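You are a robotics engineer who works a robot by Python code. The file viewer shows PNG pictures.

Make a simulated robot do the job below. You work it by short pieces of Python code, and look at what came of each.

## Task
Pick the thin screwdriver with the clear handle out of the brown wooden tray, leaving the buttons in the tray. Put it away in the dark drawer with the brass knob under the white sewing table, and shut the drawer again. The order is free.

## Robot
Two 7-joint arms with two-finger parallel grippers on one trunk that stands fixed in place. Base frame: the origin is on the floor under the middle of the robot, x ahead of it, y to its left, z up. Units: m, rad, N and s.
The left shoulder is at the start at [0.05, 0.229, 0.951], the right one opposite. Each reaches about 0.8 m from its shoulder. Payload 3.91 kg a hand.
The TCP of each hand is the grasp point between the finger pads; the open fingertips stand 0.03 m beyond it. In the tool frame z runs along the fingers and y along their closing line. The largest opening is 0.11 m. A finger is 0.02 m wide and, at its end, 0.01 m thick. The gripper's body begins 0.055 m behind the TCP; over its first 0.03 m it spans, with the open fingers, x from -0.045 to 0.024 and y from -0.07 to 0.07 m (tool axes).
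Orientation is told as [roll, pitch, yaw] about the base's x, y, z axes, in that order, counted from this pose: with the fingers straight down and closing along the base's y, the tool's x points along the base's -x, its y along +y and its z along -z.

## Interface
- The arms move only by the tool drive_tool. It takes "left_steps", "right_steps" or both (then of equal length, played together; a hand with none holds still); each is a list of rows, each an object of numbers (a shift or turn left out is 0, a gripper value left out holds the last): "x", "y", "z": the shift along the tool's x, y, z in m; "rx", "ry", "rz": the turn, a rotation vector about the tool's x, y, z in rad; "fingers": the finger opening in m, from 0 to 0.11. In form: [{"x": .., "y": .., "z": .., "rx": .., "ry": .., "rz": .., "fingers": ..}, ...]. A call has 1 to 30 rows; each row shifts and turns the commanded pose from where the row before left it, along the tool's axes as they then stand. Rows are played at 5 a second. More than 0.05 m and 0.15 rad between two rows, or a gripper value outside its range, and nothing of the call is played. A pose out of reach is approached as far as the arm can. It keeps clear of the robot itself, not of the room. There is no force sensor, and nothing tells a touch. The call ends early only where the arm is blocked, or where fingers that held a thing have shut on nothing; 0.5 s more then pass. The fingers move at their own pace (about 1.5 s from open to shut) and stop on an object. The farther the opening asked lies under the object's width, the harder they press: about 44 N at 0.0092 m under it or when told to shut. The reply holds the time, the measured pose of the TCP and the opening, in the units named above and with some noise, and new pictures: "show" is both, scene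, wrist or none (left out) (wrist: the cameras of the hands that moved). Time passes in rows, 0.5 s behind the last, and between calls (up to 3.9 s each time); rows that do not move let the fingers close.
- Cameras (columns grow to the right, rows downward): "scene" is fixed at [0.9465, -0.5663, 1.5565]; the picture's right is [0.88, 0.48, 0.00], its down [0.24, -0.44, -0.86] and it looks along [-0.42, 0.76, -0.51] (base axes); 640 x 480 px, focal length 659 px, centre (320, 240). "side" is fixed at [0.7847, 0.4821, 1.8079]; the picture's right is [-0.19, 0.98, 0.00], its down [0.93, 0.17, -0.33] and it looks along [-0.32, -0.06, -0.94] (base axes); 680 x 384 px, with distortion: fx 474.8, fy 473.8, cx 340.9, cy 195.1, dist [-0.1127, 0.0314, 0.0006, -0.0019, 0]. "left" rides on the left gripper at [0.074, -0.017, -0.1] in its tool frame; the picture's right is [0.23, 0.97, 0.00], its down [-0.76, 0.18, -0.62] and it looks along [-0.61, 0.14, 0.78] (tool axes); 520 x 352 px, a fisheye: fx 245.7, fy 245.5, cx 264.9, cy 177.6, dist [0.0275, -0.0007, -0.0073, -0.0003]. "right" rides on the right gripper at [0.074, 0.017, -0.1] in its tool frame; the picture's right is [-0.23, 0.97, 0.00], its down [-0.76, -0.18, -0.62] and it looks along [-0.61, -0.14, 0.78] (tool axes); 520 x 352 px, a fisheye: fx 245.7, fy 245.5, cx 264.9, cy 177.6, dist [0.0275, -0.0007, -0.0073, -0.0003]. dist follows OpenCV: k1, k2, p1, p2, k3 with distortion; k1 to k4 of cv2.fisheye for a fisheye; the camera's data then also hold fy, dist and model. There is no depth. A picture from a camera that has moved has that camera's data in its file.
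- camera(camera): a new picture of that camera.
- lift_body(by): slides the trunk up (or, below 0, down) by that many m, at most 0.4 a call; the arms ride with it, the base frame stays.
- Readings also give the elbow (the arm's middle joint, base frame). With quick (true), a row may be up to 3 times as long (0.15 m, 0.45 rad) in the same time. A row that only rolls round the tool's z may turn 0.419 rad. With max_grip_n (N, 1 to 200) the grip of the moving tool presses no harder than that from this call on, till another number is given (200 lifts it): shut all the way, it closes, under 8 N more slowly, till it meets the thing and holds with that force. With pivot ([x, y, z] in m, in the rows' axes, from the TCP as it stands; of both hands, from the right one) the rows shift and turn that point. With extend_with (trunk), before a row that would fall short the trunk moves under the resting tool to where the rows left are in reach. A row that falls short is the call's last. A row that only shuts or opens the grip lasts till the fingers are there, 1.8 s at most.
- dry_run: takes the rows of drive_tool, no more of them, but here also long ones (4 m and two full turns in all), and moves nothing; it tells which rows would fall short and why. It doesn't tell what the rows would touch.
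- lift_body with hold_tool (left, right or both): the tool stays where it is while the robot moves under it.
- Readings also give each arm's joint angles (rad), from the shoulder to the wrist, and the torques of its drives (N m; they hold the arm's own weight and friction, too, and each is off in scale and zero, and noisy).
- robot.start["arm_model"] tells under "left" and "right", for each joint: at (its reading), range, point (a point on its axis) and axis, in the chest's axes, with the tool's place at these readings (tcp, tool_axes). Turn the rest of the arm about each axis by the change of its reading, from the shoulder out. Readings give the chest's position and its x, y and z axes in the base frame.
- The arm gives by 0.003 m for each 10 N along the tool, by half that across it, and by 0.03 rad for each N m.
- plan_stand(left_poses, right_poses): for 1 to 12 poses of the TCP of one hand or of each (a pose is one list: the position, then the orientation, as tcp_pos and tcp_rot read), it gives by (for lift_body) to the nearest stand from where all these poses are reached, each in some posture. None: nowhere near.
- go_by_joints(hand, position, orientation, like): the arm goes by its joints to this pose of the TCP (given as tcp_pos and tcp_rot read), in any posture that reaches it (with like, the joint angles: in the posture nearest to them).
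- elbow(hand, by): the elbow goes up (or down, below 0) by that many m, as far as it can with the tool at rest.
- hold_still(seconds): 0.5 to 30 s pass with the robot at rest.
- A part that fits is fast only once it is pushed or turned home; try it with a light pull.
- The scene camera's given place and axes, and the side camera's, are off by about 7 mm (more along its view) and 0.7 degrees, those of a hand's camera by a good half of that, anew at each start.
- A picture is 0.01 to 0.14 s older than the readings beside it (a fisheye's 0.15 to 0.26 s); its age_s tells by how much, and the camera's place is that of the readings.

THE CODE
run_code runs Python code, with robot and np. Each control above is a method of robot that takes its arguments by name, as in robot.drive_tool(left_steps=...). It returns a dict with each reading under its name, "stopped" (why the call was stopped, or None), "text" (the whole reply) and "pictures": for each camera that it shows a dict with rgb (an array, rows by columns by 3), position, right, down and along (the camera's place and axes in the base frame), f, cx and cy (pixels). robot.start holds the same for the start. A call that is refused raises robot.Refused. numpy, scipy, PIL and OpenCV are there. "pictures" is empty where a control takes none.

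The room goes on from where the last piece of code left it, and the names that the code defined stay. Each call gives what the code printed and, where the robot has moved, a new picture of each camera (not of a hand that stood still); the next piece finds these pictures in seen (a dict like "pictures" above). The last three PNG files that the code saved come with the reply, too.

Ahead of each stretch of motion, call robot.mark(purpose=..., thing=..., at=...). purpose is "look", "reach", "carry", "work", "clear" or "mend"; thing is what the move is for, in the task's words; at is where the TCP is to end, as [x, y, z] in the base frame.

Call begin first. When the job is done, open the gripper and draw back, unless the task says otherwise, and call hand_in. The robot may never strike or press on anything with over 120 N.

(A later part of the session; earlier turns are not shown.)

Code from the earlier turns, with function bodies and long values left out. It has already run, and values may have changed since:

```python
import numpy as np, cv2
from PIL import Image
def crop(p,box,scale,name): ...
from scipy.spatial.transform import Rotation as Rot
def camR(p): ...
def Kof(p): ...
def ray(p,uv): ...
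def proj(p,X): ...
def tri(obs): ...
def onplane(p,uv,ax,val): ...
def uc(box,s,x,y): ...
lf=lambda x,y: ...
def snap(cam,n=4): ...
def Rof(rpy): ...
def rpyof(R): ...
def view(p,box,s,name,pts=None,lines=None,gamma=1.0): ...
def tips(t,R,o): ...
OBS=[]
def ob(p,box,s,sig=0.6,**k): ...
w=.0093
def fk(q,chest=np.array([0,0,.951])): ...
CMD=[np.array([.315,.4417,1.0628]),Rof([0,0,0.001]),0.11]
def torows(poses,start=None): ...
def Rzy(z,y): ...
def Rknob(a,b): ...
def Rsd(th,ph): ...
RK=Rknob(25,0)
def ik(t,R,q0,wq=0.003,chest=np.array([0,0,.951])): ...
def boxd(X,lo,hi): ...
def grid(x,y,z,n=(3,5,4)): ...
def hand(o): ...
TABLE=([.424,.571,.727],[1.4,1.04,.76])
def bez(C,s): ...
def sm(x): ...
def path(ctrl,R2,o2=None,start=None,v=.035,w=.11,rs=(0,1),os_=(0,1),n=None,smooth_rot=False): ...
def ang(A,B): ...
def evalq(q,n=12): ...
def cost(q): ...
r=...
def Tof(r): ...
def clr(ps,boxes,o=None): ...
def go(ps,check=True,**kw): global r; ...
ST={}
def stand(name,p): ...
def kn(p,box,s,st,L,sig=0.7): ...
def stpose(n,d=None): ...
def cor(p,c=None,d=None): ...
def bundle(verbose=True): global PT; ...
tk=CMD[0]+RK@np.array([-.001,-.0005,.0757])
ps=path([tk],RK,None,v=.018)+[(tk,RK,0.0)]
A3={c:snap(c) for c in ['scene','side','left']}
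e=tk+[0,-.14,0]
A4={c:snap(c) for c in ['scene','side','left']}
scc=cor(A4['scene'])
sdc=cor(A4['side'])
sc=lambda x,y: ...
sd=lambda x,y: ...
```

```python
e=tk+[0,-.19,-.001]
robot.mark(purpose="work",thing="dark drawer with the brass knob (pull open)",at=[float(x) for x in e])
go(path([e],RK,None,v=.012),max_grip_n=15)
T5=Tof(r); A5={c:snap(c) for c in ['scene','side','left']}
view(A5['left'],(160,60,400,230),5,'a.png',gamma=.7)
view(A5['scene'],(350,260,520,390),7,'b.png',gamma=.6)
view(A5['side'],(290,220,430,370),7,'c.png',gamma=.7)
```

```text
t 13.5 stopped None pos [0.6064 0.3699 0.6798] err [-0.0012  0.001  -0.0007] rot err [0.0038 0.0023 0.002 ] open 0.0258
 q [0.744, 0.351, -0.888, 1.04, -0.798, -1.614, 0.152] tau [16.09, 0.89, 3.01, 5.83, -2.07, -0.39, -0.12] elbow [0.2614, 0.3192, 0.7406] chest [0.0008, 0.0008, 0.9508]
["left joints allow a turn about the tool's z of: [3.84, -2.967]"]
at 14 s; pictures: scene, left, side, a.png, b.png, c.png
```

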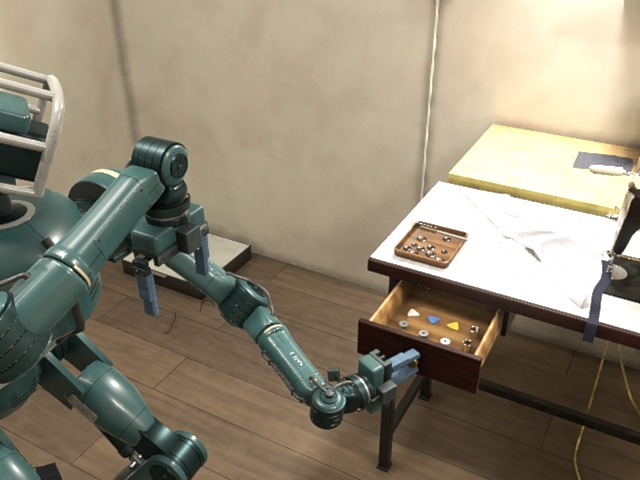

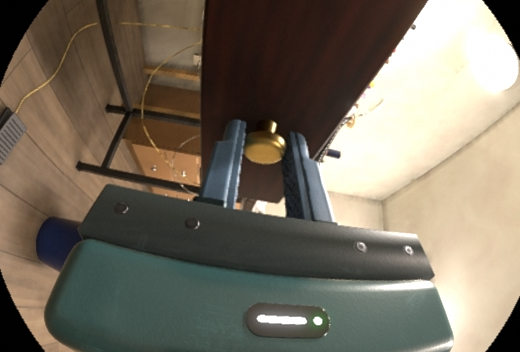

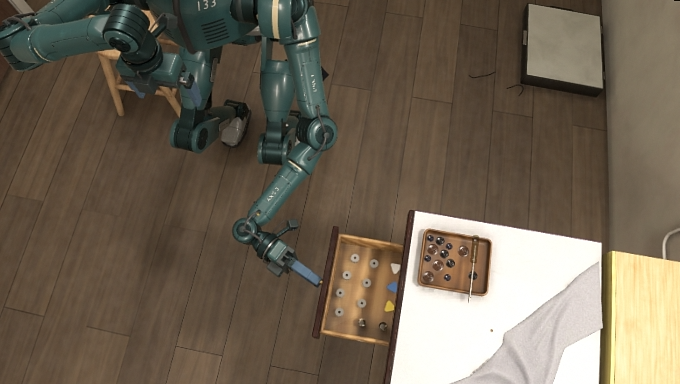

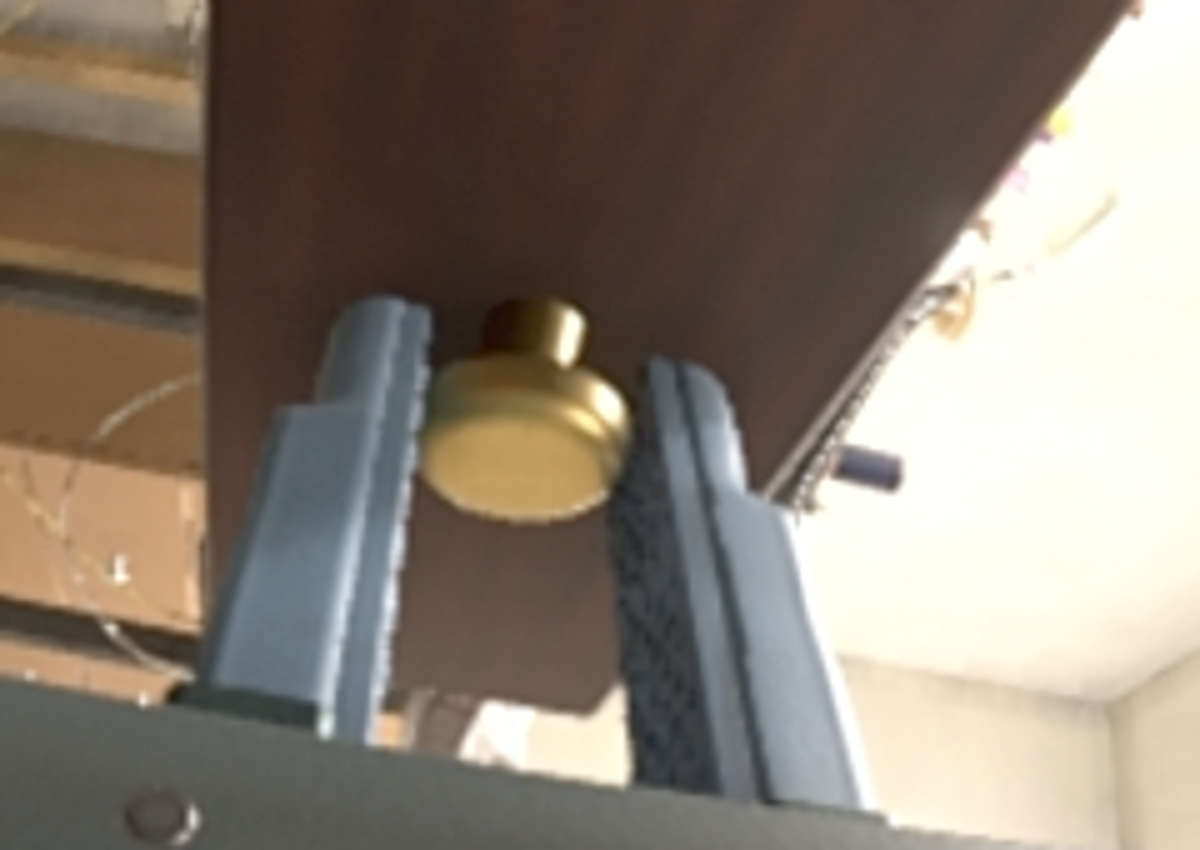

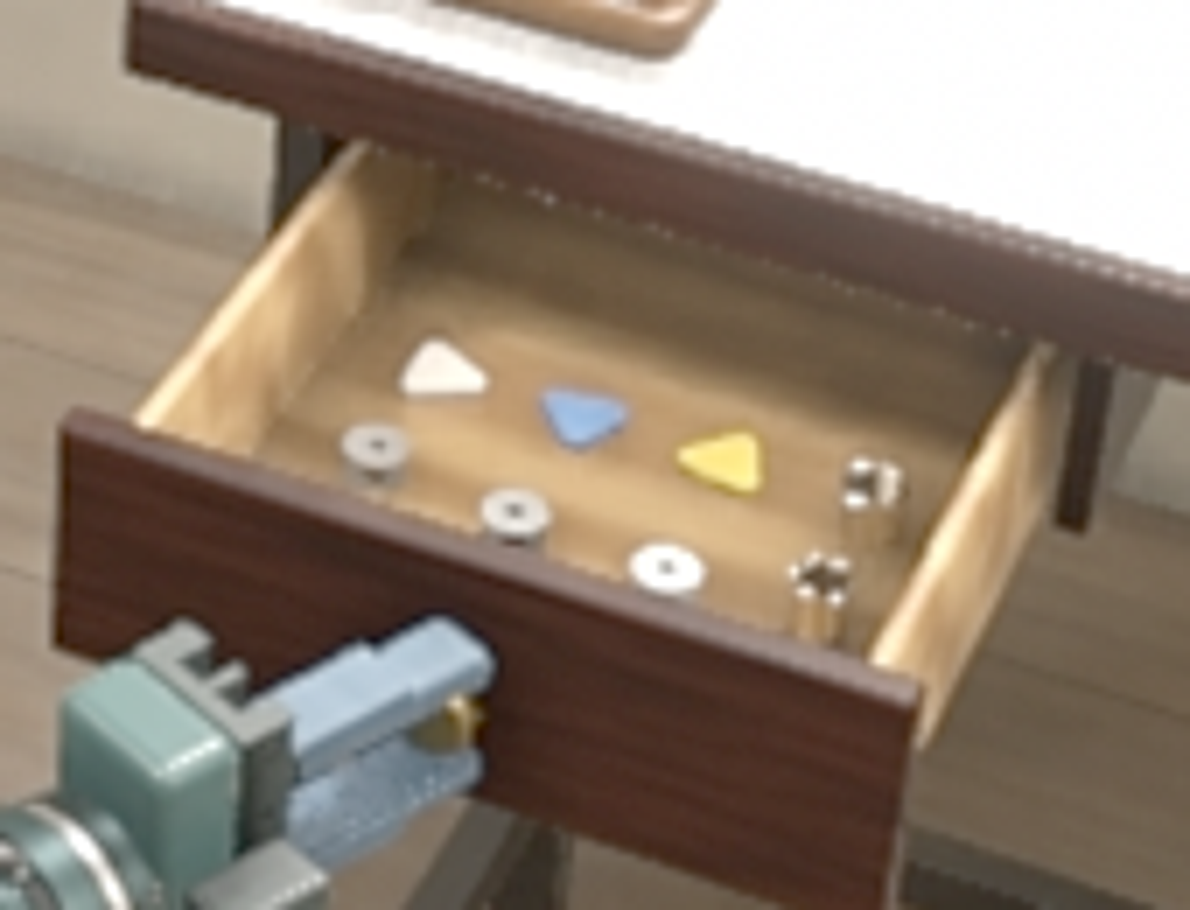

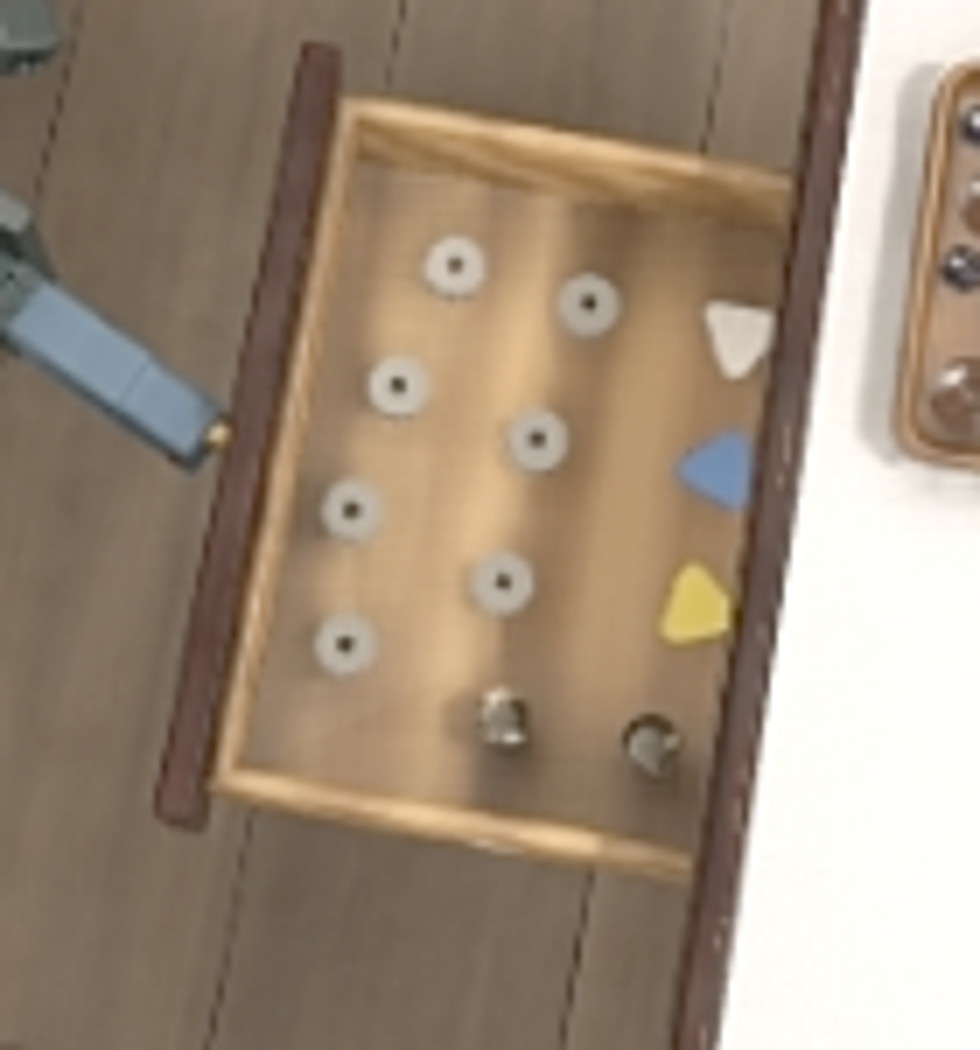

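```python
B=snap('scene',12)
def enh(p,box,s,lo,hi):
    a=np.clip((p['rgb'][box[1]:box[3],box[0]:box[2]].astype(float)-lo)/(hi-lo),0,1)**.7*255
    return cv2.resize(a.astype(np.uint8),None,fx=s,fy=s,interpolation=cv2.INTER_CUBIC)
Image.fromarray(np.vstack([enh(A4['scene'],(385,275,510,340),9,10,130),enh(B,(385,275,510,340),9,10,130)])).save('a.png')
def ortho(p,z,xr,yr,res=.0004,gamma=.6):
    xs=np.arange(*xr,res);ys=np.arange(yr[1],yr[0],-res);G=np.stack([*np.meshgrid(xs,ys),np.full((len(ys),len(xs)),z)],-1)
    uv=proj(cor(p),G.reshape(-1,3)).reshape(len(ys),len(xs),2).astype(np.float32)
    return (255*(cv2.remap(p['rgb'],uv[...,0],uv[...,1],cv2.INTER_CUBIC)/255.)**gamma).astype(np.uint8)
Image.fromarray(np.hstack([ortho(A4['scene'],.649,(.47,.75),(.52,.77),gamma=.5),ortho(B,.649,(.47,.75),(.47,.72),gamma=.5)[:625]])).save('b.png')
for n,a,b in [('bob5',(377,444),(589,303)),('bob6',(515,510),(537,439)),('bob7',(666,567),(503,581)),('thimble',(822,577),(505,716)),('thimble2',(872,482),(652,745)),('chalk w',(402,385),(706,304)),('chalk w2',(488,381),(736,381)),('chalk b',(577,449),(677,469)),('chalk y',(753,490),(663,640)),('chalk y2',(678,458),(694,562))]:
    print(n,tri([sc(*a),sd(*b)]))
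```

```text
bob5 (array([0.5455, 0.5162, 0.6625]), [array([-0. , -0.1]), array([0. , 0.1])])
bob6 (array([0.5954, 0.5063, 0.6626]), [array([ 0. , -0.1]), array([0., 0.])])
bob7 (array([0.6452, 0.5031, 0.6623]), [array([ 0. , -0.1]), array([0., 0.])])
thimble (array([0.6902, 0.5113, 0.6705]), [array([ 0. , -0.1]), array([0., 0.])])
thimble2 (array([0.6902, 0.5608, 0.6716]), [array([0.3, 0. ]), array([ 0. , -0.3])])
chalk w (array([0.5372, 0.5568, 0.6554]), [array([-0.1, -0.1]), array([0. , 0.1])])
chalk w2 (array([0.5617, 0.5711, 0.6562]), [array([0.2, 0. ]), array([-0. , -0.2])])
chalk b (array([0.5964, 0.5561, 0.6527]), [array([-0.4, -0.2]), array([0. , 0.4])])
chalk y (array([0.654 , 0.5601, 0.6551]), [array([ 0.2, -0. ]), array([ 0. , -0.1])])
chalk y2 (array([0.6265, 0.5667, 0.653 ]), [array([-0.2, -0.1]), array([0. , 0.2])])
at 14 s; pictures: a.png, b.png
```

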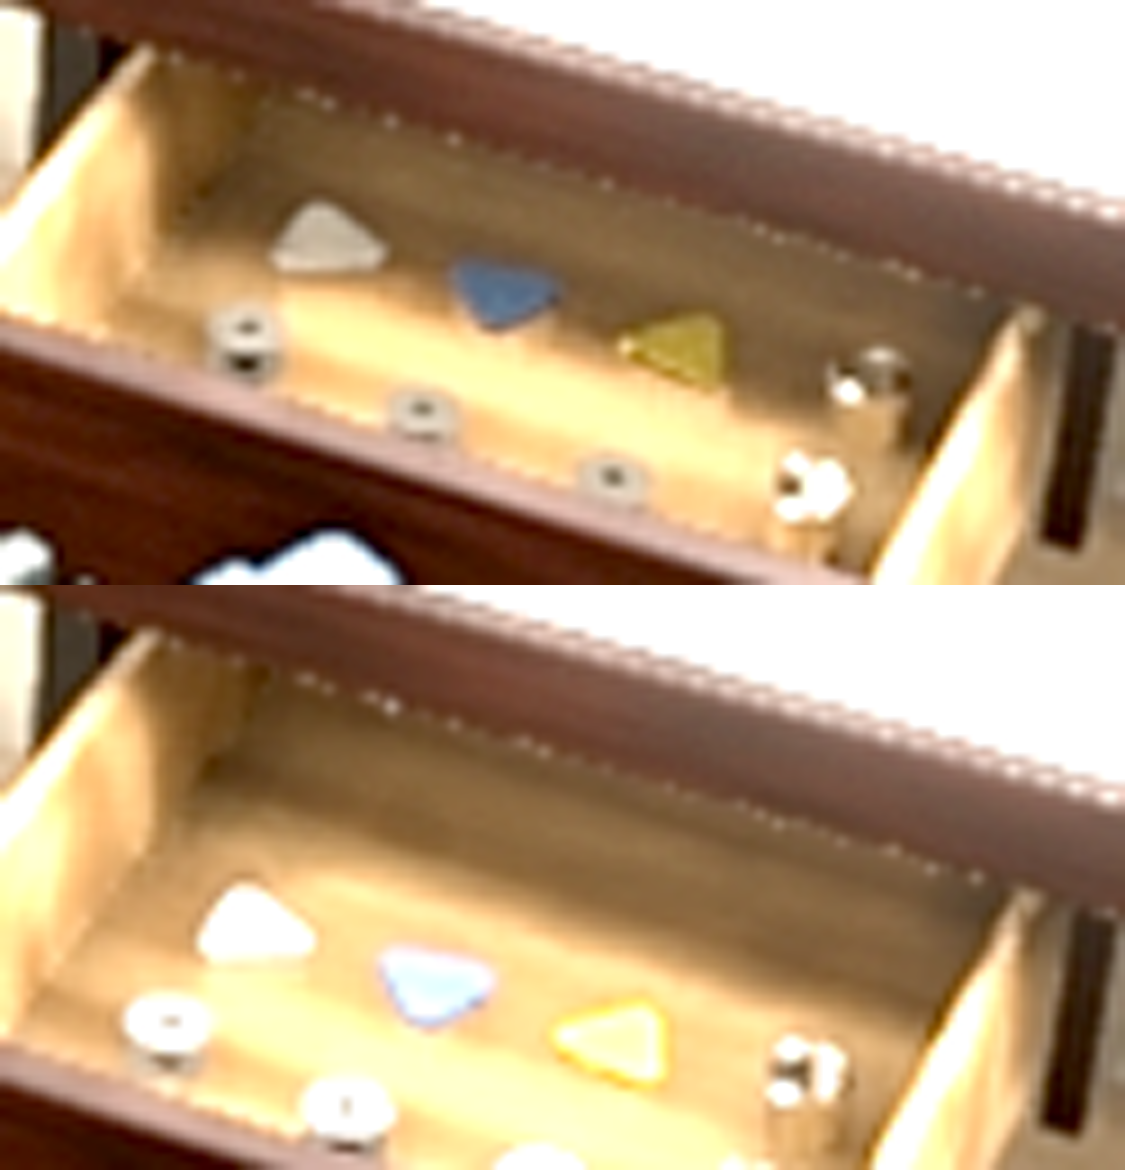

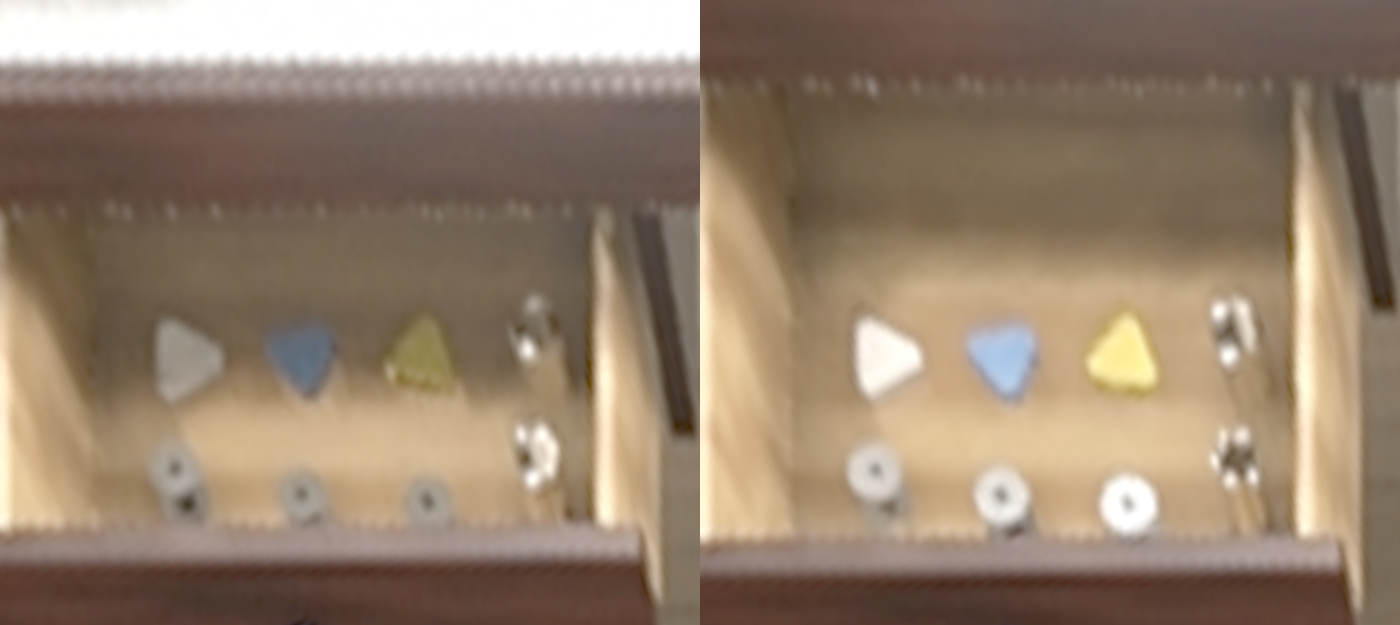

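```python
e=tk+[0,-.22,-.001]
robot.mark(purpose="work",thing="dark drawer with the brass knob (pull open)",at=[float(x) for x in e])
go(path([e],RK,None,v=.010))
T6=Tof(r); A6={c:snap(c) for c in ['scene','side','left']}
view(A6['left'],(160,60,400,230),5,'a.png',gamma=.7)
view(A6['scene'],(350,260,520,390),7,'b.png',gamma=.6)
view(A6['side'],(290,220,430,370),7,'c.png',gamma=.7)
```

```text
t 14.8 stopped None pos [0.6079 0.3403 0.68  ] err [ 0.0003  0.0014 -0.0005] rot err [ 0.0018  0.0063 -0.    ] open 0.0258
 q [0.754, 0.284, -0.902, 1.016, -0.819, -1.658, 0.145] tau [18.94, 0.02, 2.89, 5.95, -2.44, 0.14, -0.17] elbow [0.2676, 0.3047, 0.7393] chest [0.0007, 0.0009, 0.9508]
["left joints allow a turn about the tool's z of: [3.84, -2.967]"]
at 15 s; pictures: scene, left, side, a.png, b.png, c.png
```

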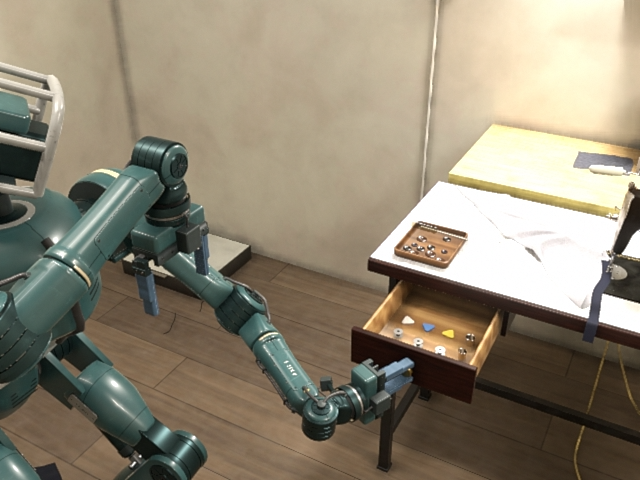

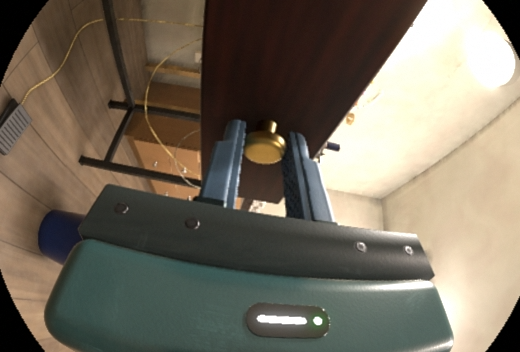

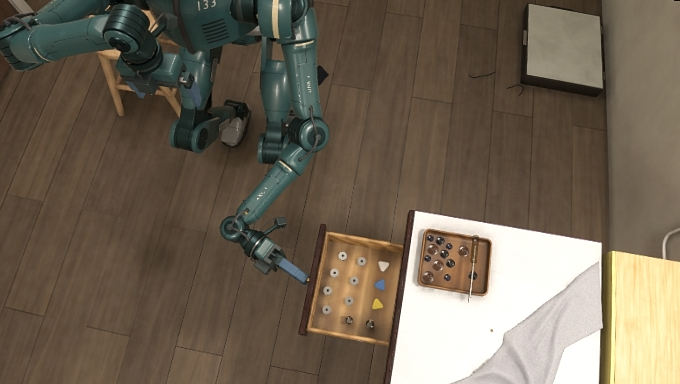

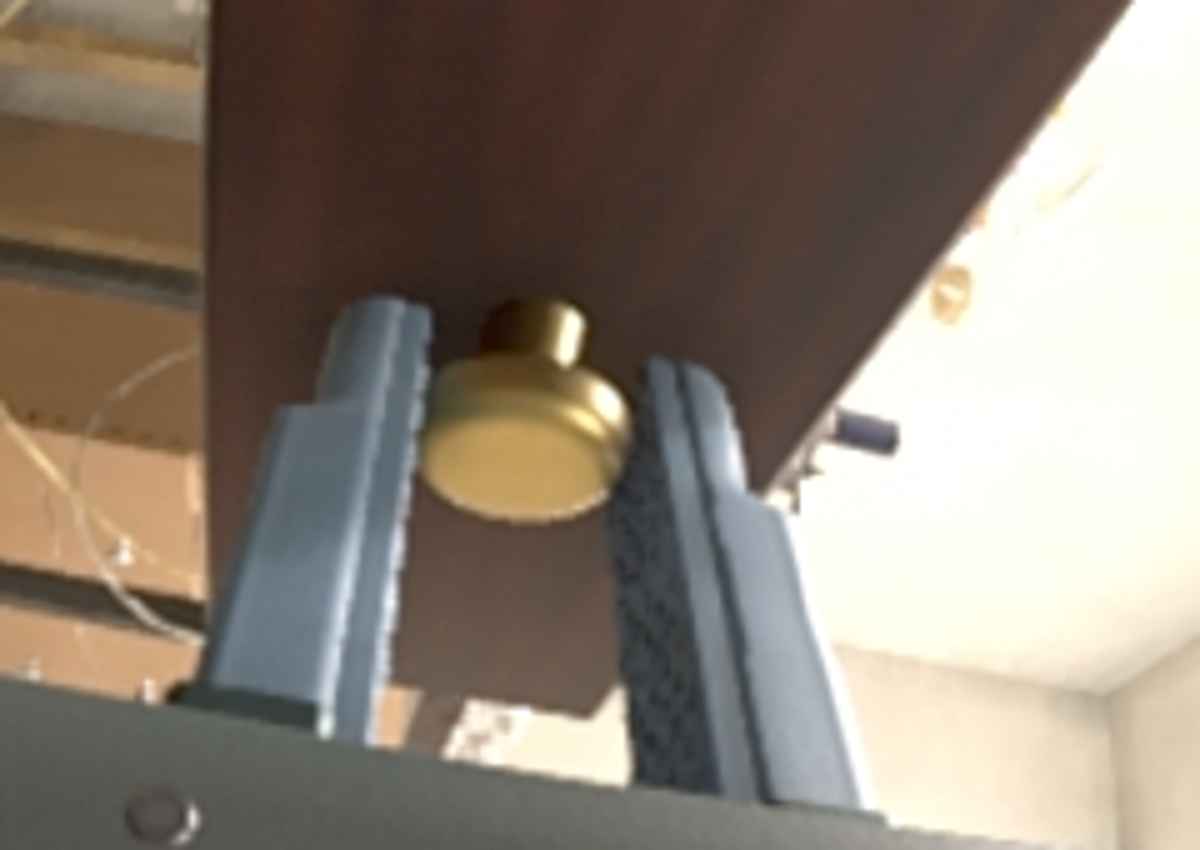

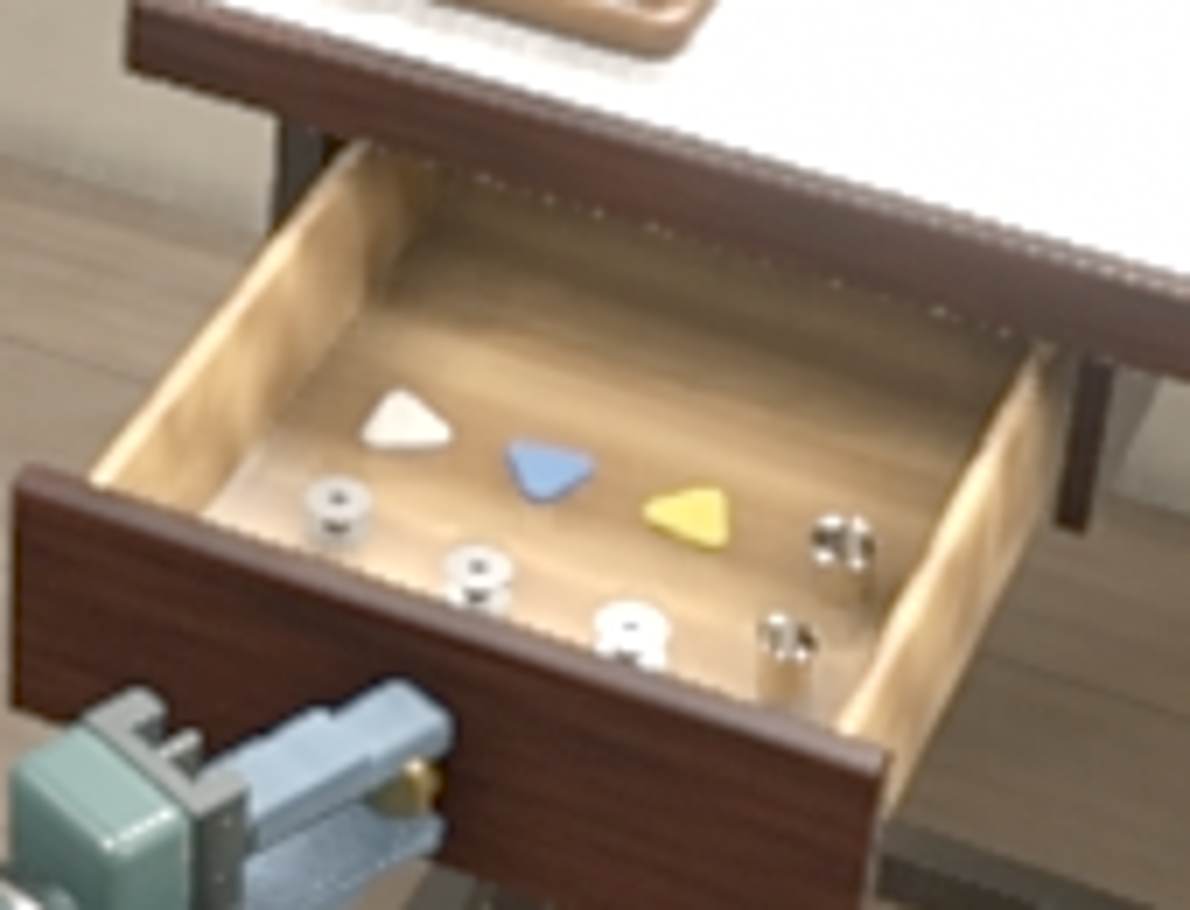

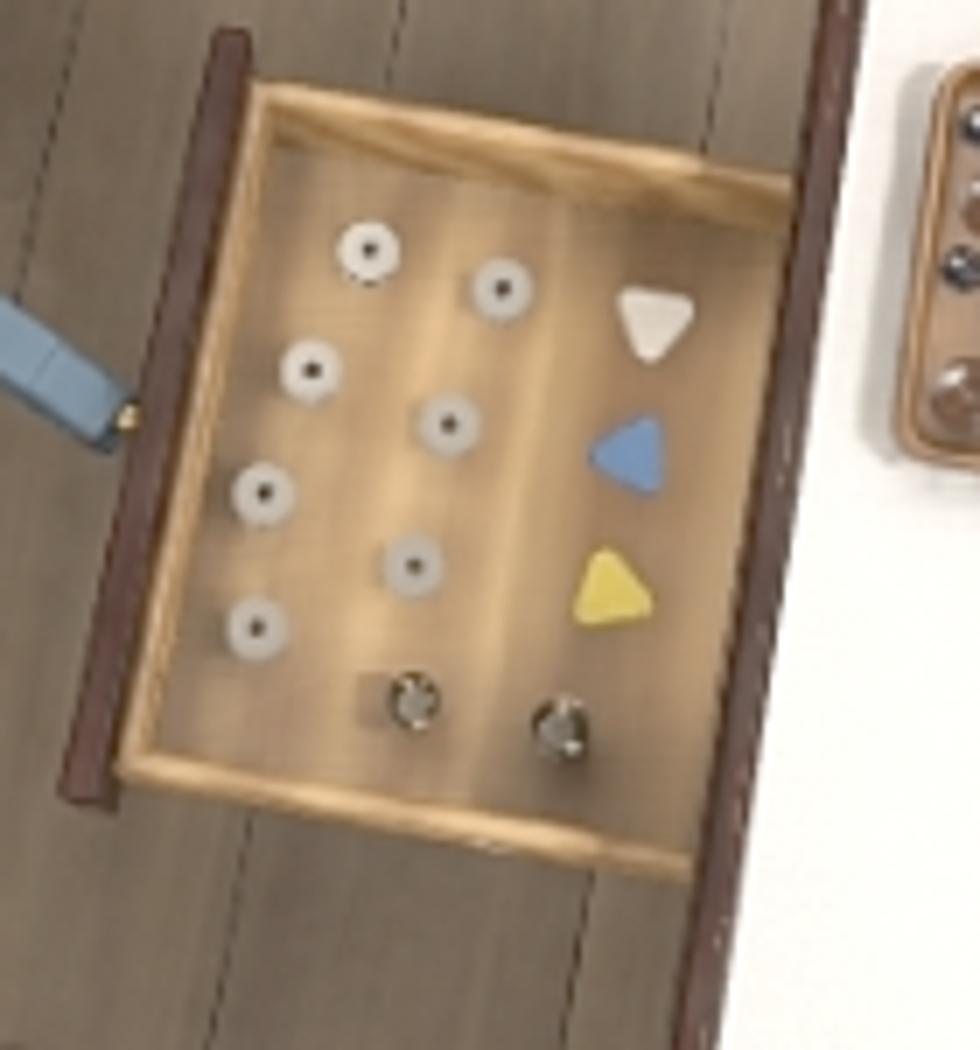

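```python
PULL=.219
BOX={'table':TABLE,'front':([.487,.595-PULL,.638],[.746,.617-PULL,.725]),'near':([.498,.61-PULL,.64],[.507,.6,.718]),'far':([.726,.61-PULL,.64],[.735,.6,.718]),'knob':([.601,.570-PULL,.668],[.63,.595-PULL,.696]),'tray':([.468,.61,.76],[.62,.765,.797])}
RS=Rsd(22,15); H=np.array([.515,.7258,.788]); ts=H-.023*RS[:,2]; pre2=ts-.05*RS[:,2]
t0=CMD[0]; b1=t0-.026*RK[:,2]
rel=[(t0,RK,.04),(t0-.004*RK[:,2],RK,.04),(t0-.014*RK[:,2],RK,.04),(b1,RK,.04)]
ps=path([b1+[-.012,-.025,.09],(.56,.33,.90),(.49,.58,.90),pre2],RS,.032,start=(b1,RK,.04),v=.04,rs=(.08,.95),os_=(.3,.4),smooth_rot=True,w=.13)
print(len(rel+ps),robot.dry_run(left_steps=torows(rel+ps+[(ts,RS,None)]))['text'])
for p,c in zip(rel+ps,clr(rel+ps,BOX)): print(p[0].round(3),round(p[2],3),c)
```

```text
21 every row is in reach
[0.608 0.339 0.681] 0.04 (0.005, 'tips', 'knob')
[0.606 0.335 0.681] 0.04 (0.005, 'tips', 'knob')
[0.602 0.326 0.681] 0.04 (0.005, 'tips', 'knob')
[0.597 0.315 0.681] 0.04 (0.006, 'tips', 'knob')
[0.595 0.312 0.694] 0.04 (0.008, 'tips', 'knob')
[0.59  0.31  0.722] 0.04 (0.012, 'tips', 'knob')
[0.583 0.315 0.758] 0.04 (0.032, 'tips', 'front')
[0.574 0.33  0.79 ] 0.04 (0.036, 'tips', 'front')
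[0.566 0.348 0.813] 0.035 (0.052, 'tips', 'front')
[0.558 0.369 0.83 ] 0.032 (0.069, 'tips', 'front')
[0.55  0.393 0.845] 0.032 (0.081, 'tips', 'front')
[0.542 0.419 0.857] 0.032 (0.096, 'tips', 'front')
[0.534 0.449 0.866] 0.032 (0.111, 'tips', 'near')
[0.525 0.483 0.873] 0.032 (0.11, 'tips', 'tray')
[0.516 0.52  0.877] 0.032 (0.084, 'tips', 'tray')
[0.508 0.557 0.878] 0.032 (0.065, 'tips', 'tray')
[0.501 0.594 0.877] 0.032 (0.049, 'tips', 'tray')
[0.495 0.631 0.872] 0.032 (0.038, 'tips', 'tray')
[0.49  0.668 0.865] 0.032 (0.031, 'tips', 'tray')
[0.488 0.695 0.858] 0.032 (0.024, 'tips', 'tray')
[0.488 0.708 0.853] 0.032 (0.019, 'tips', 'tray')
at 15 s; pictures: scene, side
```

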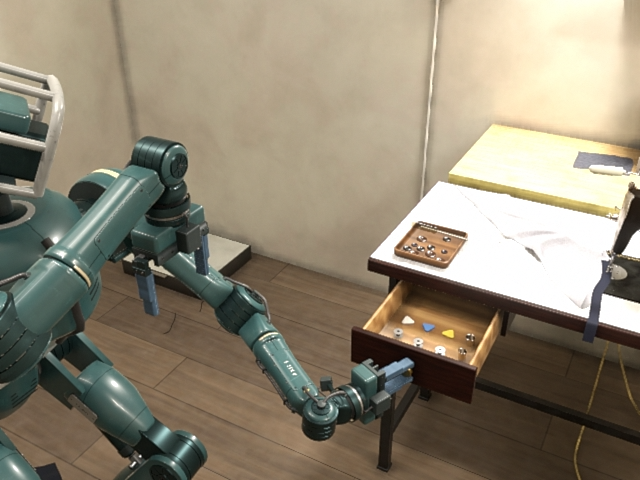

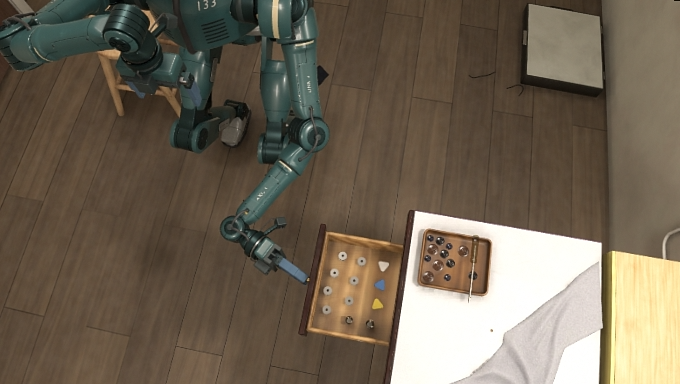

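```python
b1=t0-.035*RK[:,2]; pre2=ts-.055*RS[:,2]
robot.mark(purpose="clear",thing="brass knob of the dark drawer",at=[float(x) for x in b1])
ok=go([(t0,RK,.042)]+path([b1],RK,None,v=.02))
if ok:
    robot.mark(purpose="reach",thing="thin screwdriver with the clear handle",at=[float(x) for x in ts])
    ps=path([b1+[-.01,-.012,.09],(.56,.33,.90),(.49,.58,.905),pre2],RS,.032,v=.04,rs=(.08,.95),os_=(.3,.31),smooth_rot=True,w=.13)
    print(min(clr(ps,BOX)))
    go(ps)
T7=Tof(r); A7={c:snap(c) for c in ['scene','side','left']}; stand('L7',A7['left'])
AX=[[.47,.7258,.7893],[.62,.725,.783]]
view(cor(A7['left']),(130,0,410,220),4.5,'a.png',np.r_[tips(*T7,r['left_opening']),[PT[k] for k in('b1','b2','b3','b4','b5','b6')],AX])
view(cor(A7['scene']),(380,170,480,275),9,'b.png',tips(*T7,r['left_opening']))
view(cor(A7['side']),(410,205,510,310),9,'c.png',tips(*T7,r['left_opening']))
```

```text
t 17.0 stopped None pos [0.5944 0.3087 0.6811] err [0.0016 0.0015 0.0006] rot err [ 0.0038 -0.0007 -0.001 ] open 0.0417
 q [0.726, 0.257, -0.918, 1.086, -0.845, -1.73, 0.115] tau [14.17, 0.53, 2.58, 4.11, -0.97, -0.12, -0.07] elbow [0.2611, 0.2939, 0.731] chest [0.0002, -0.0002, 0.9495]
["left joints allow a turn about the tool's z of: [3.84, -2.967]"]
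(0.015, 'tips', 'knob')
t 20.8 stopped None pos [0.484  0.7066 0.8566] err [-0.0018 -0.0005 -0.0013] rot err [0.004  0.0017 0.0022] open 0.0315
 q [1.126, 0.841, 0.293, 0.866, 0.18, -1.7, -0.859] tau [10.73, 5.78, 0.15, 5.31, -0.02, 0.43, -0.03] elbow [0.2387, 0.4639, 0.8834] chest [0.0001, 0.0001, 0.9497]
["left joints allow a turn about the tool's z of: [2.269, -4.189]"]
at 21 s; pictures: scene, left, side, a.png, b.png, c.png
```

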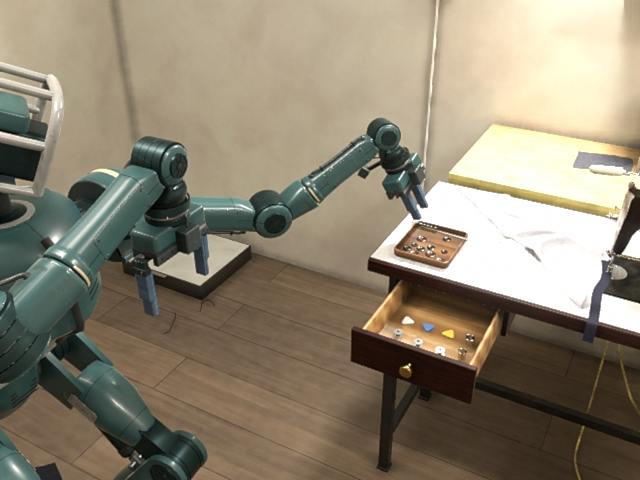

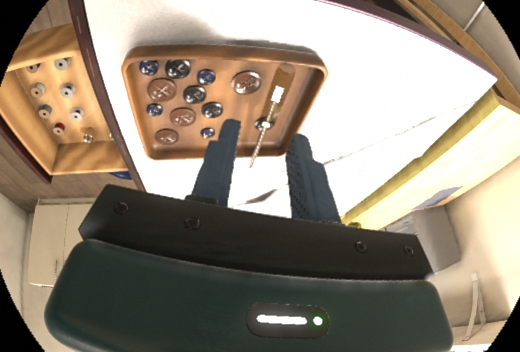

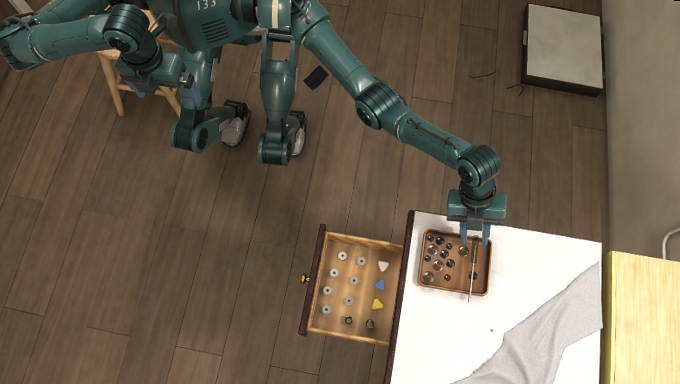

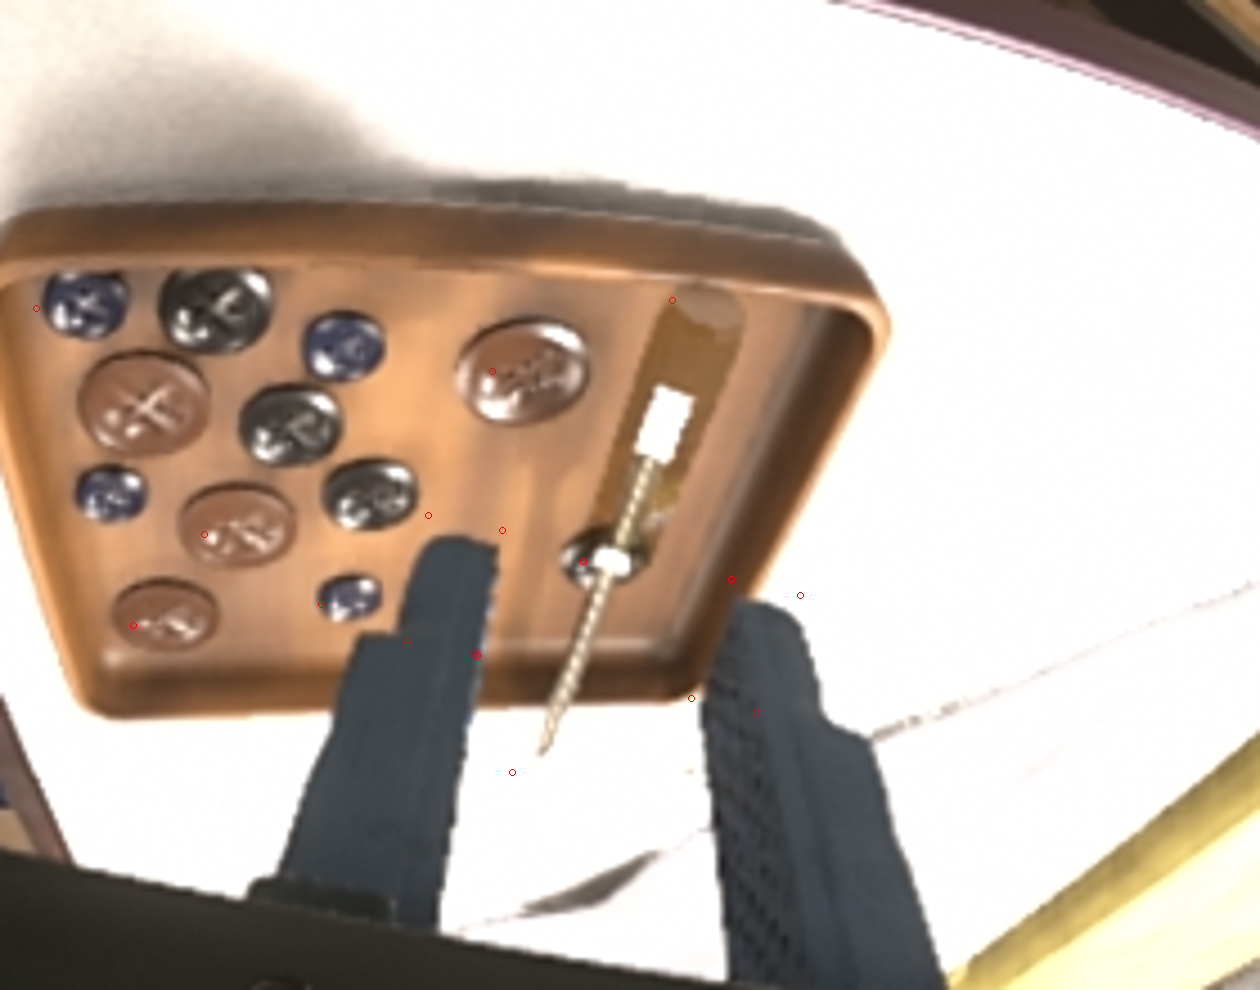

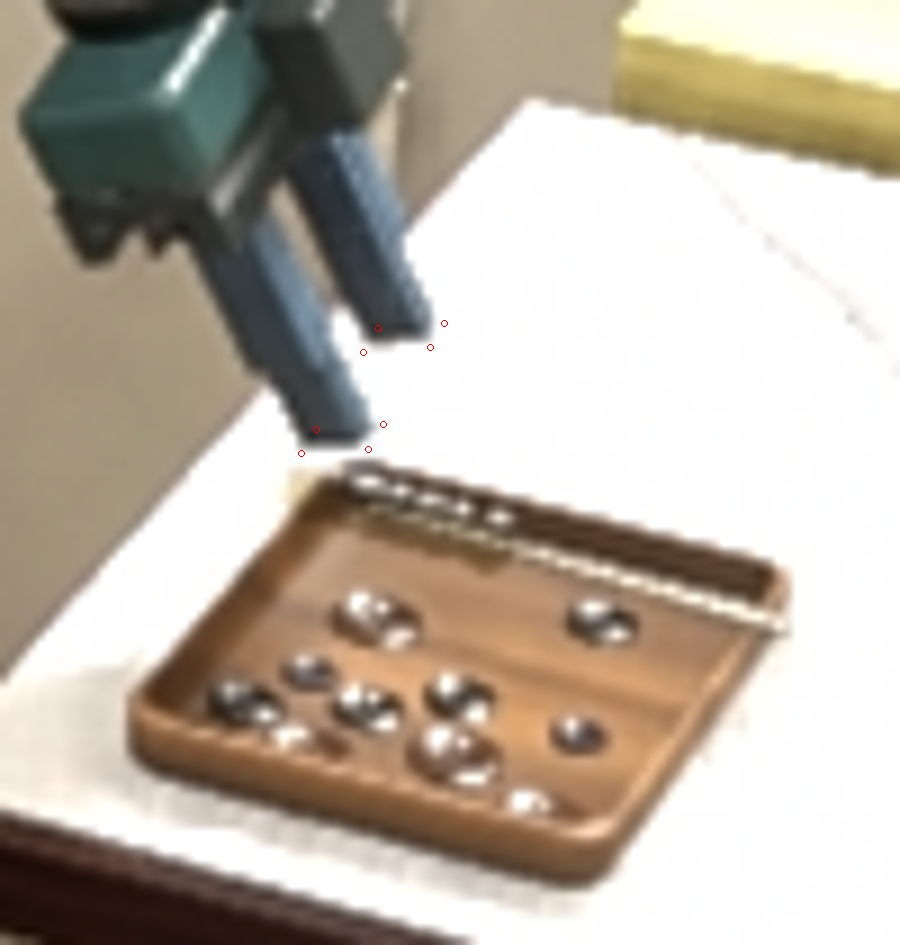

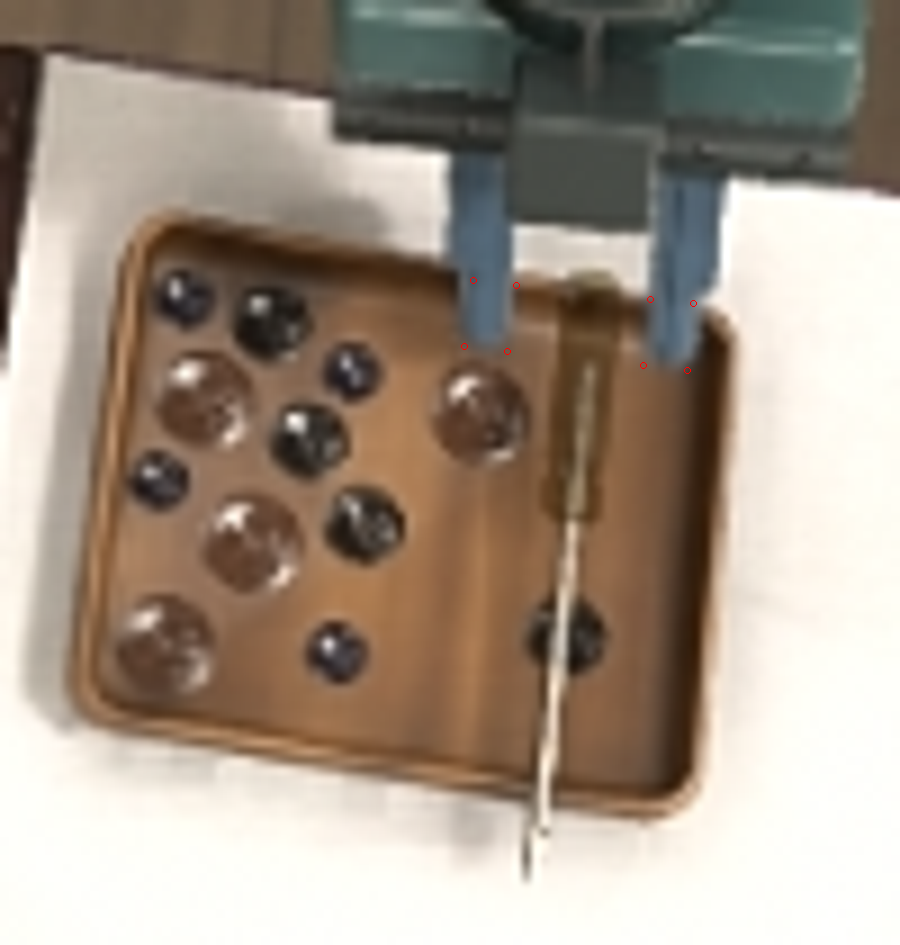

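```python
ob(A7['left'],(130,0),4.5,b1=(350,599),b2=(86,303),b3=(237,526),b4=(166,617),b5=(523,372),b6=(606,560),b7=(344,348),b8=(111,495),b9=(370,496),hend=(621,530))
ob(A7['left'],(130,0),4.5,sig=1.5,tip2=(541,757),butt=(706,304))
ob(A7['side'],(410,205),9,b7=(352,371),b8=(159,481),b9=(365,524),tip2=(526,881),hend=(571,520))
ob(A7['scene'],(380,170),9,b7=(309,671),b9=(459,697),hend=(508,543))
OBS[:]=[o for o in OBS if o[1]!='tip' and not (o[1]=='hend' and o[0]['cam']=='left')]
OBS.append((A7['left'],'c2',np.array([497.,80]),1.5))
g7=.016
kn(A7['side'],(410,205),9,'L7',[((-w,-.0205,.03),(483,349)),((-w,.0205,.03),(671,369))],.5)
kn(A7['scene'],(380,170),9,'L7',[((0,-.024,.03),(332,447)),((w,g7,.03),(370,343)),((-w,g7,.03),(429,338))],.6)
kn(A7['left'],(130,0),4.5,'L7',[((w,-g7,.03),(498,546)),((w,g7,.03),(737,599)),((-w,g7,.03),(699,703))],1)
bundle()
print(ST['L7'][0],T7[0],Rot.from_matrix(ST['L7'][1].T@T7[1]).as_rotvec())
t,R=stpose('L7')
for k in ('butt','hend','tip2'): print(k,R.T@(PT[k]-t))
view(cor(A7['left']),(220,40,330,180),8,'a.png',np.r_[tips(t,R,r['left_opening']),[PT[k] for k in('b5','b6','butt','hend','tip2')]])
```

```text
res kn left L0 [1.5 0.4]
  res kn left L0 [ 1.5 -0.1]
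  res kn side L7 [-2.1 -0.5]
  res kn left L7 [1.7 0.5]
{'scene': array([-0.0018, -0.0001, -0.0033, -0.0083, -0.0053,  0.0026, -0.0017,
        0.0007, -0.0005]), 'side': array([-0.0016, -0.0023,  0.0049, -0.0001,  0.0011,  0.0027,  0.0006,
       -0.0002,  0.0002]), 'left': array([ 0.0001,  0.0022, -0.004 ,  0.003 ,  0.0024, -0.008 , -0.0052,
       -0.002 ,  0.0037]), 'right': array([ 0.    ,  0.0011,  0.0034, -0.0024,  0.0012, -0.0027, -0.0004,
       -0.0005, -0.0016])}
L0 true-read (base) [ 0.0014  0.0017 -0.    ] [ 0.008  -0.0039  0.0021]
R0 true-read (base) [0.0007 0.0008 0.0002] [ 0.     -0.0012 -0.0001]
L1 true-read (base) [-0.0004  0.0009 -0.0018] [-0.0014  0.0074  0.002 ]
L2 true-read (base) [-0.0008 -0.0002  0.0001] [ 0.0001 -0.0009 -0.0002]
L7 true-read (base) [-0.0005 -0.003   0.0012] [-0.0075  0.0019 -0.0014]
b1 [0.5696 0.6786 0.7665]
b2 [0.4886 0.6315 0.7667]
b3 [0.5462 0.6548 0.7659]
b4 [0.5761 0.6366 0.7651]
b5 [0.5041 0.7078 0.7661]
b6 [0.556  0.7346 0.7665]
b7 [0.4991 0.6752 0.7669]
b8 [0.5352 0.6302 0.7663]
b9 [0.5369 0.6818 0.7664]
butt [0.4698 0.7274 0.7887]
c1 [0.4273 0.5871 0.7595]
c2 [0.4265 1.0327 0.7598]
dl [0.4879 0.5957 0.6379]
dr [0.7443 0.5969 0.6382]
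hend [0.5313 0.7276 0.7864]
knob [0.6155 0.5766 0.6816]
stem [0.6154 0.5962 0.6821]
tip2 [0.6191 0.7279 0.7795]
[0.4855 0.7071 0.8577] [0.484  0.7066 0.8566] [ 0.0014 -0.0018 -0.0008]
butt [0.0414 0.005  0.063 ]
hend [-0.0148  0.0049  0.0878]
tip2 [-0.094   0.0039  0.1266]
at 21 s; pictures: a.png
```

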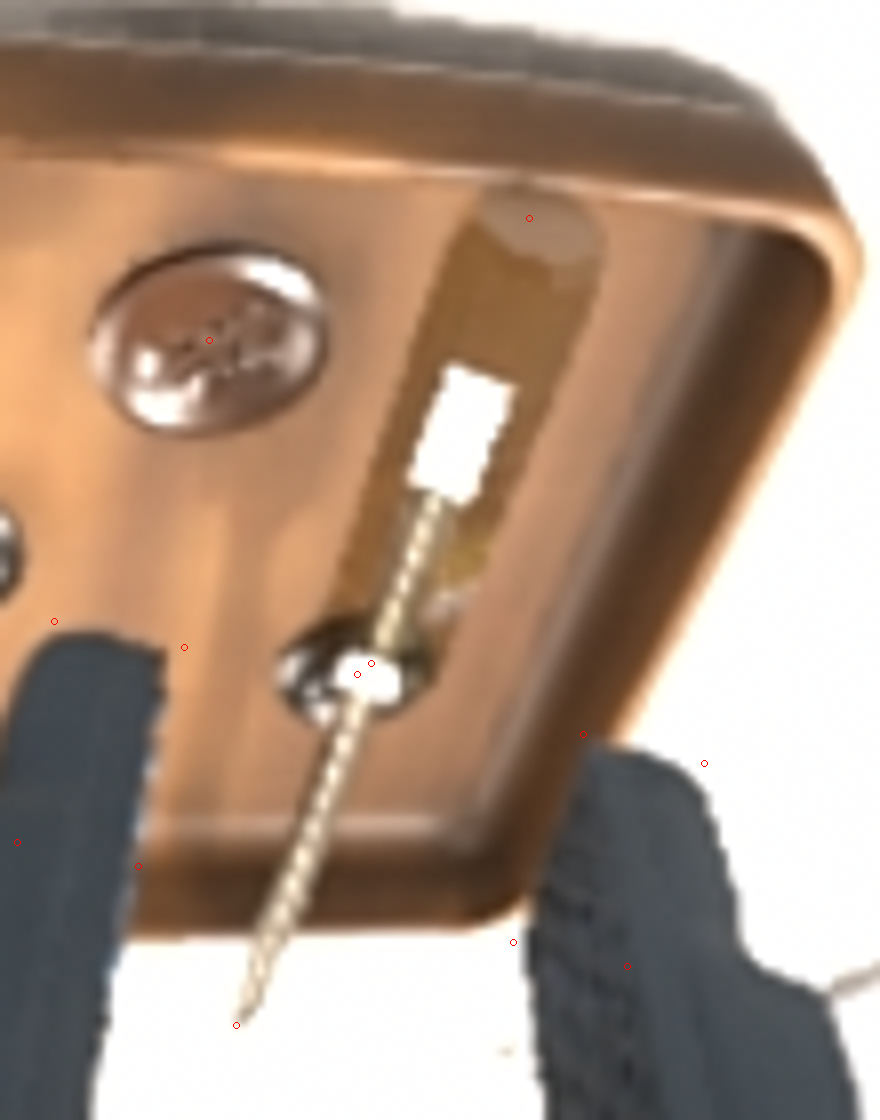

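```python
def shift(a,b,box):
    f=lambda p:cv2.cvtColor(p['rgb'][box[1]:box[3],box[0]:box[2]],cv2.COLOR_RGB2GRAY).astype(np.float32)
    W=np.eye(2,3,dtype=np.float32); cv2.findTransformECC(f(a),f(b),W,cv2.MOTION_TRANSLATION); return W[:,2]
print(A7['left']['age_s'],seen['left']['age_s'],shift(A7['left'],seen['left'],(130,50,320,115)),seen['left']['position']-A7['left']['position'])
for i in range(4):
    p=robot.camera(camera='left')['pictures']['left']; print(p['age_s'],shift(A7['left'],p,(130,50,320,115)),p['position']-A7['left']['position'])
B7={c:snap(c,8) for c in ['side','left','scene']}
print(shift(A7['side'],B7['side'],(445,190,510,225)),shift(A7['scene'],B7['scene'],(380,160,430,220)))
view(cor(B7['side']),(450,215,500,275),18,'c.png')
```

```text
0.242 0.242 [-0.0022 -0.003 ] [0. 0. 0.]
0.242 [0.0114 0.0011] [0. 0. 0.]
0.242 [-0.0062  0.0006] [0. 0. 0.]
0.242 [0.001  0.0007] [0. 0. 0.]
0.242 [ 0.0048 -0.0019] [0. 0. 0.]
[ 0.0006 -0.0014] [0.0007 0.0027]
at 21 s; pictures: c.png
```

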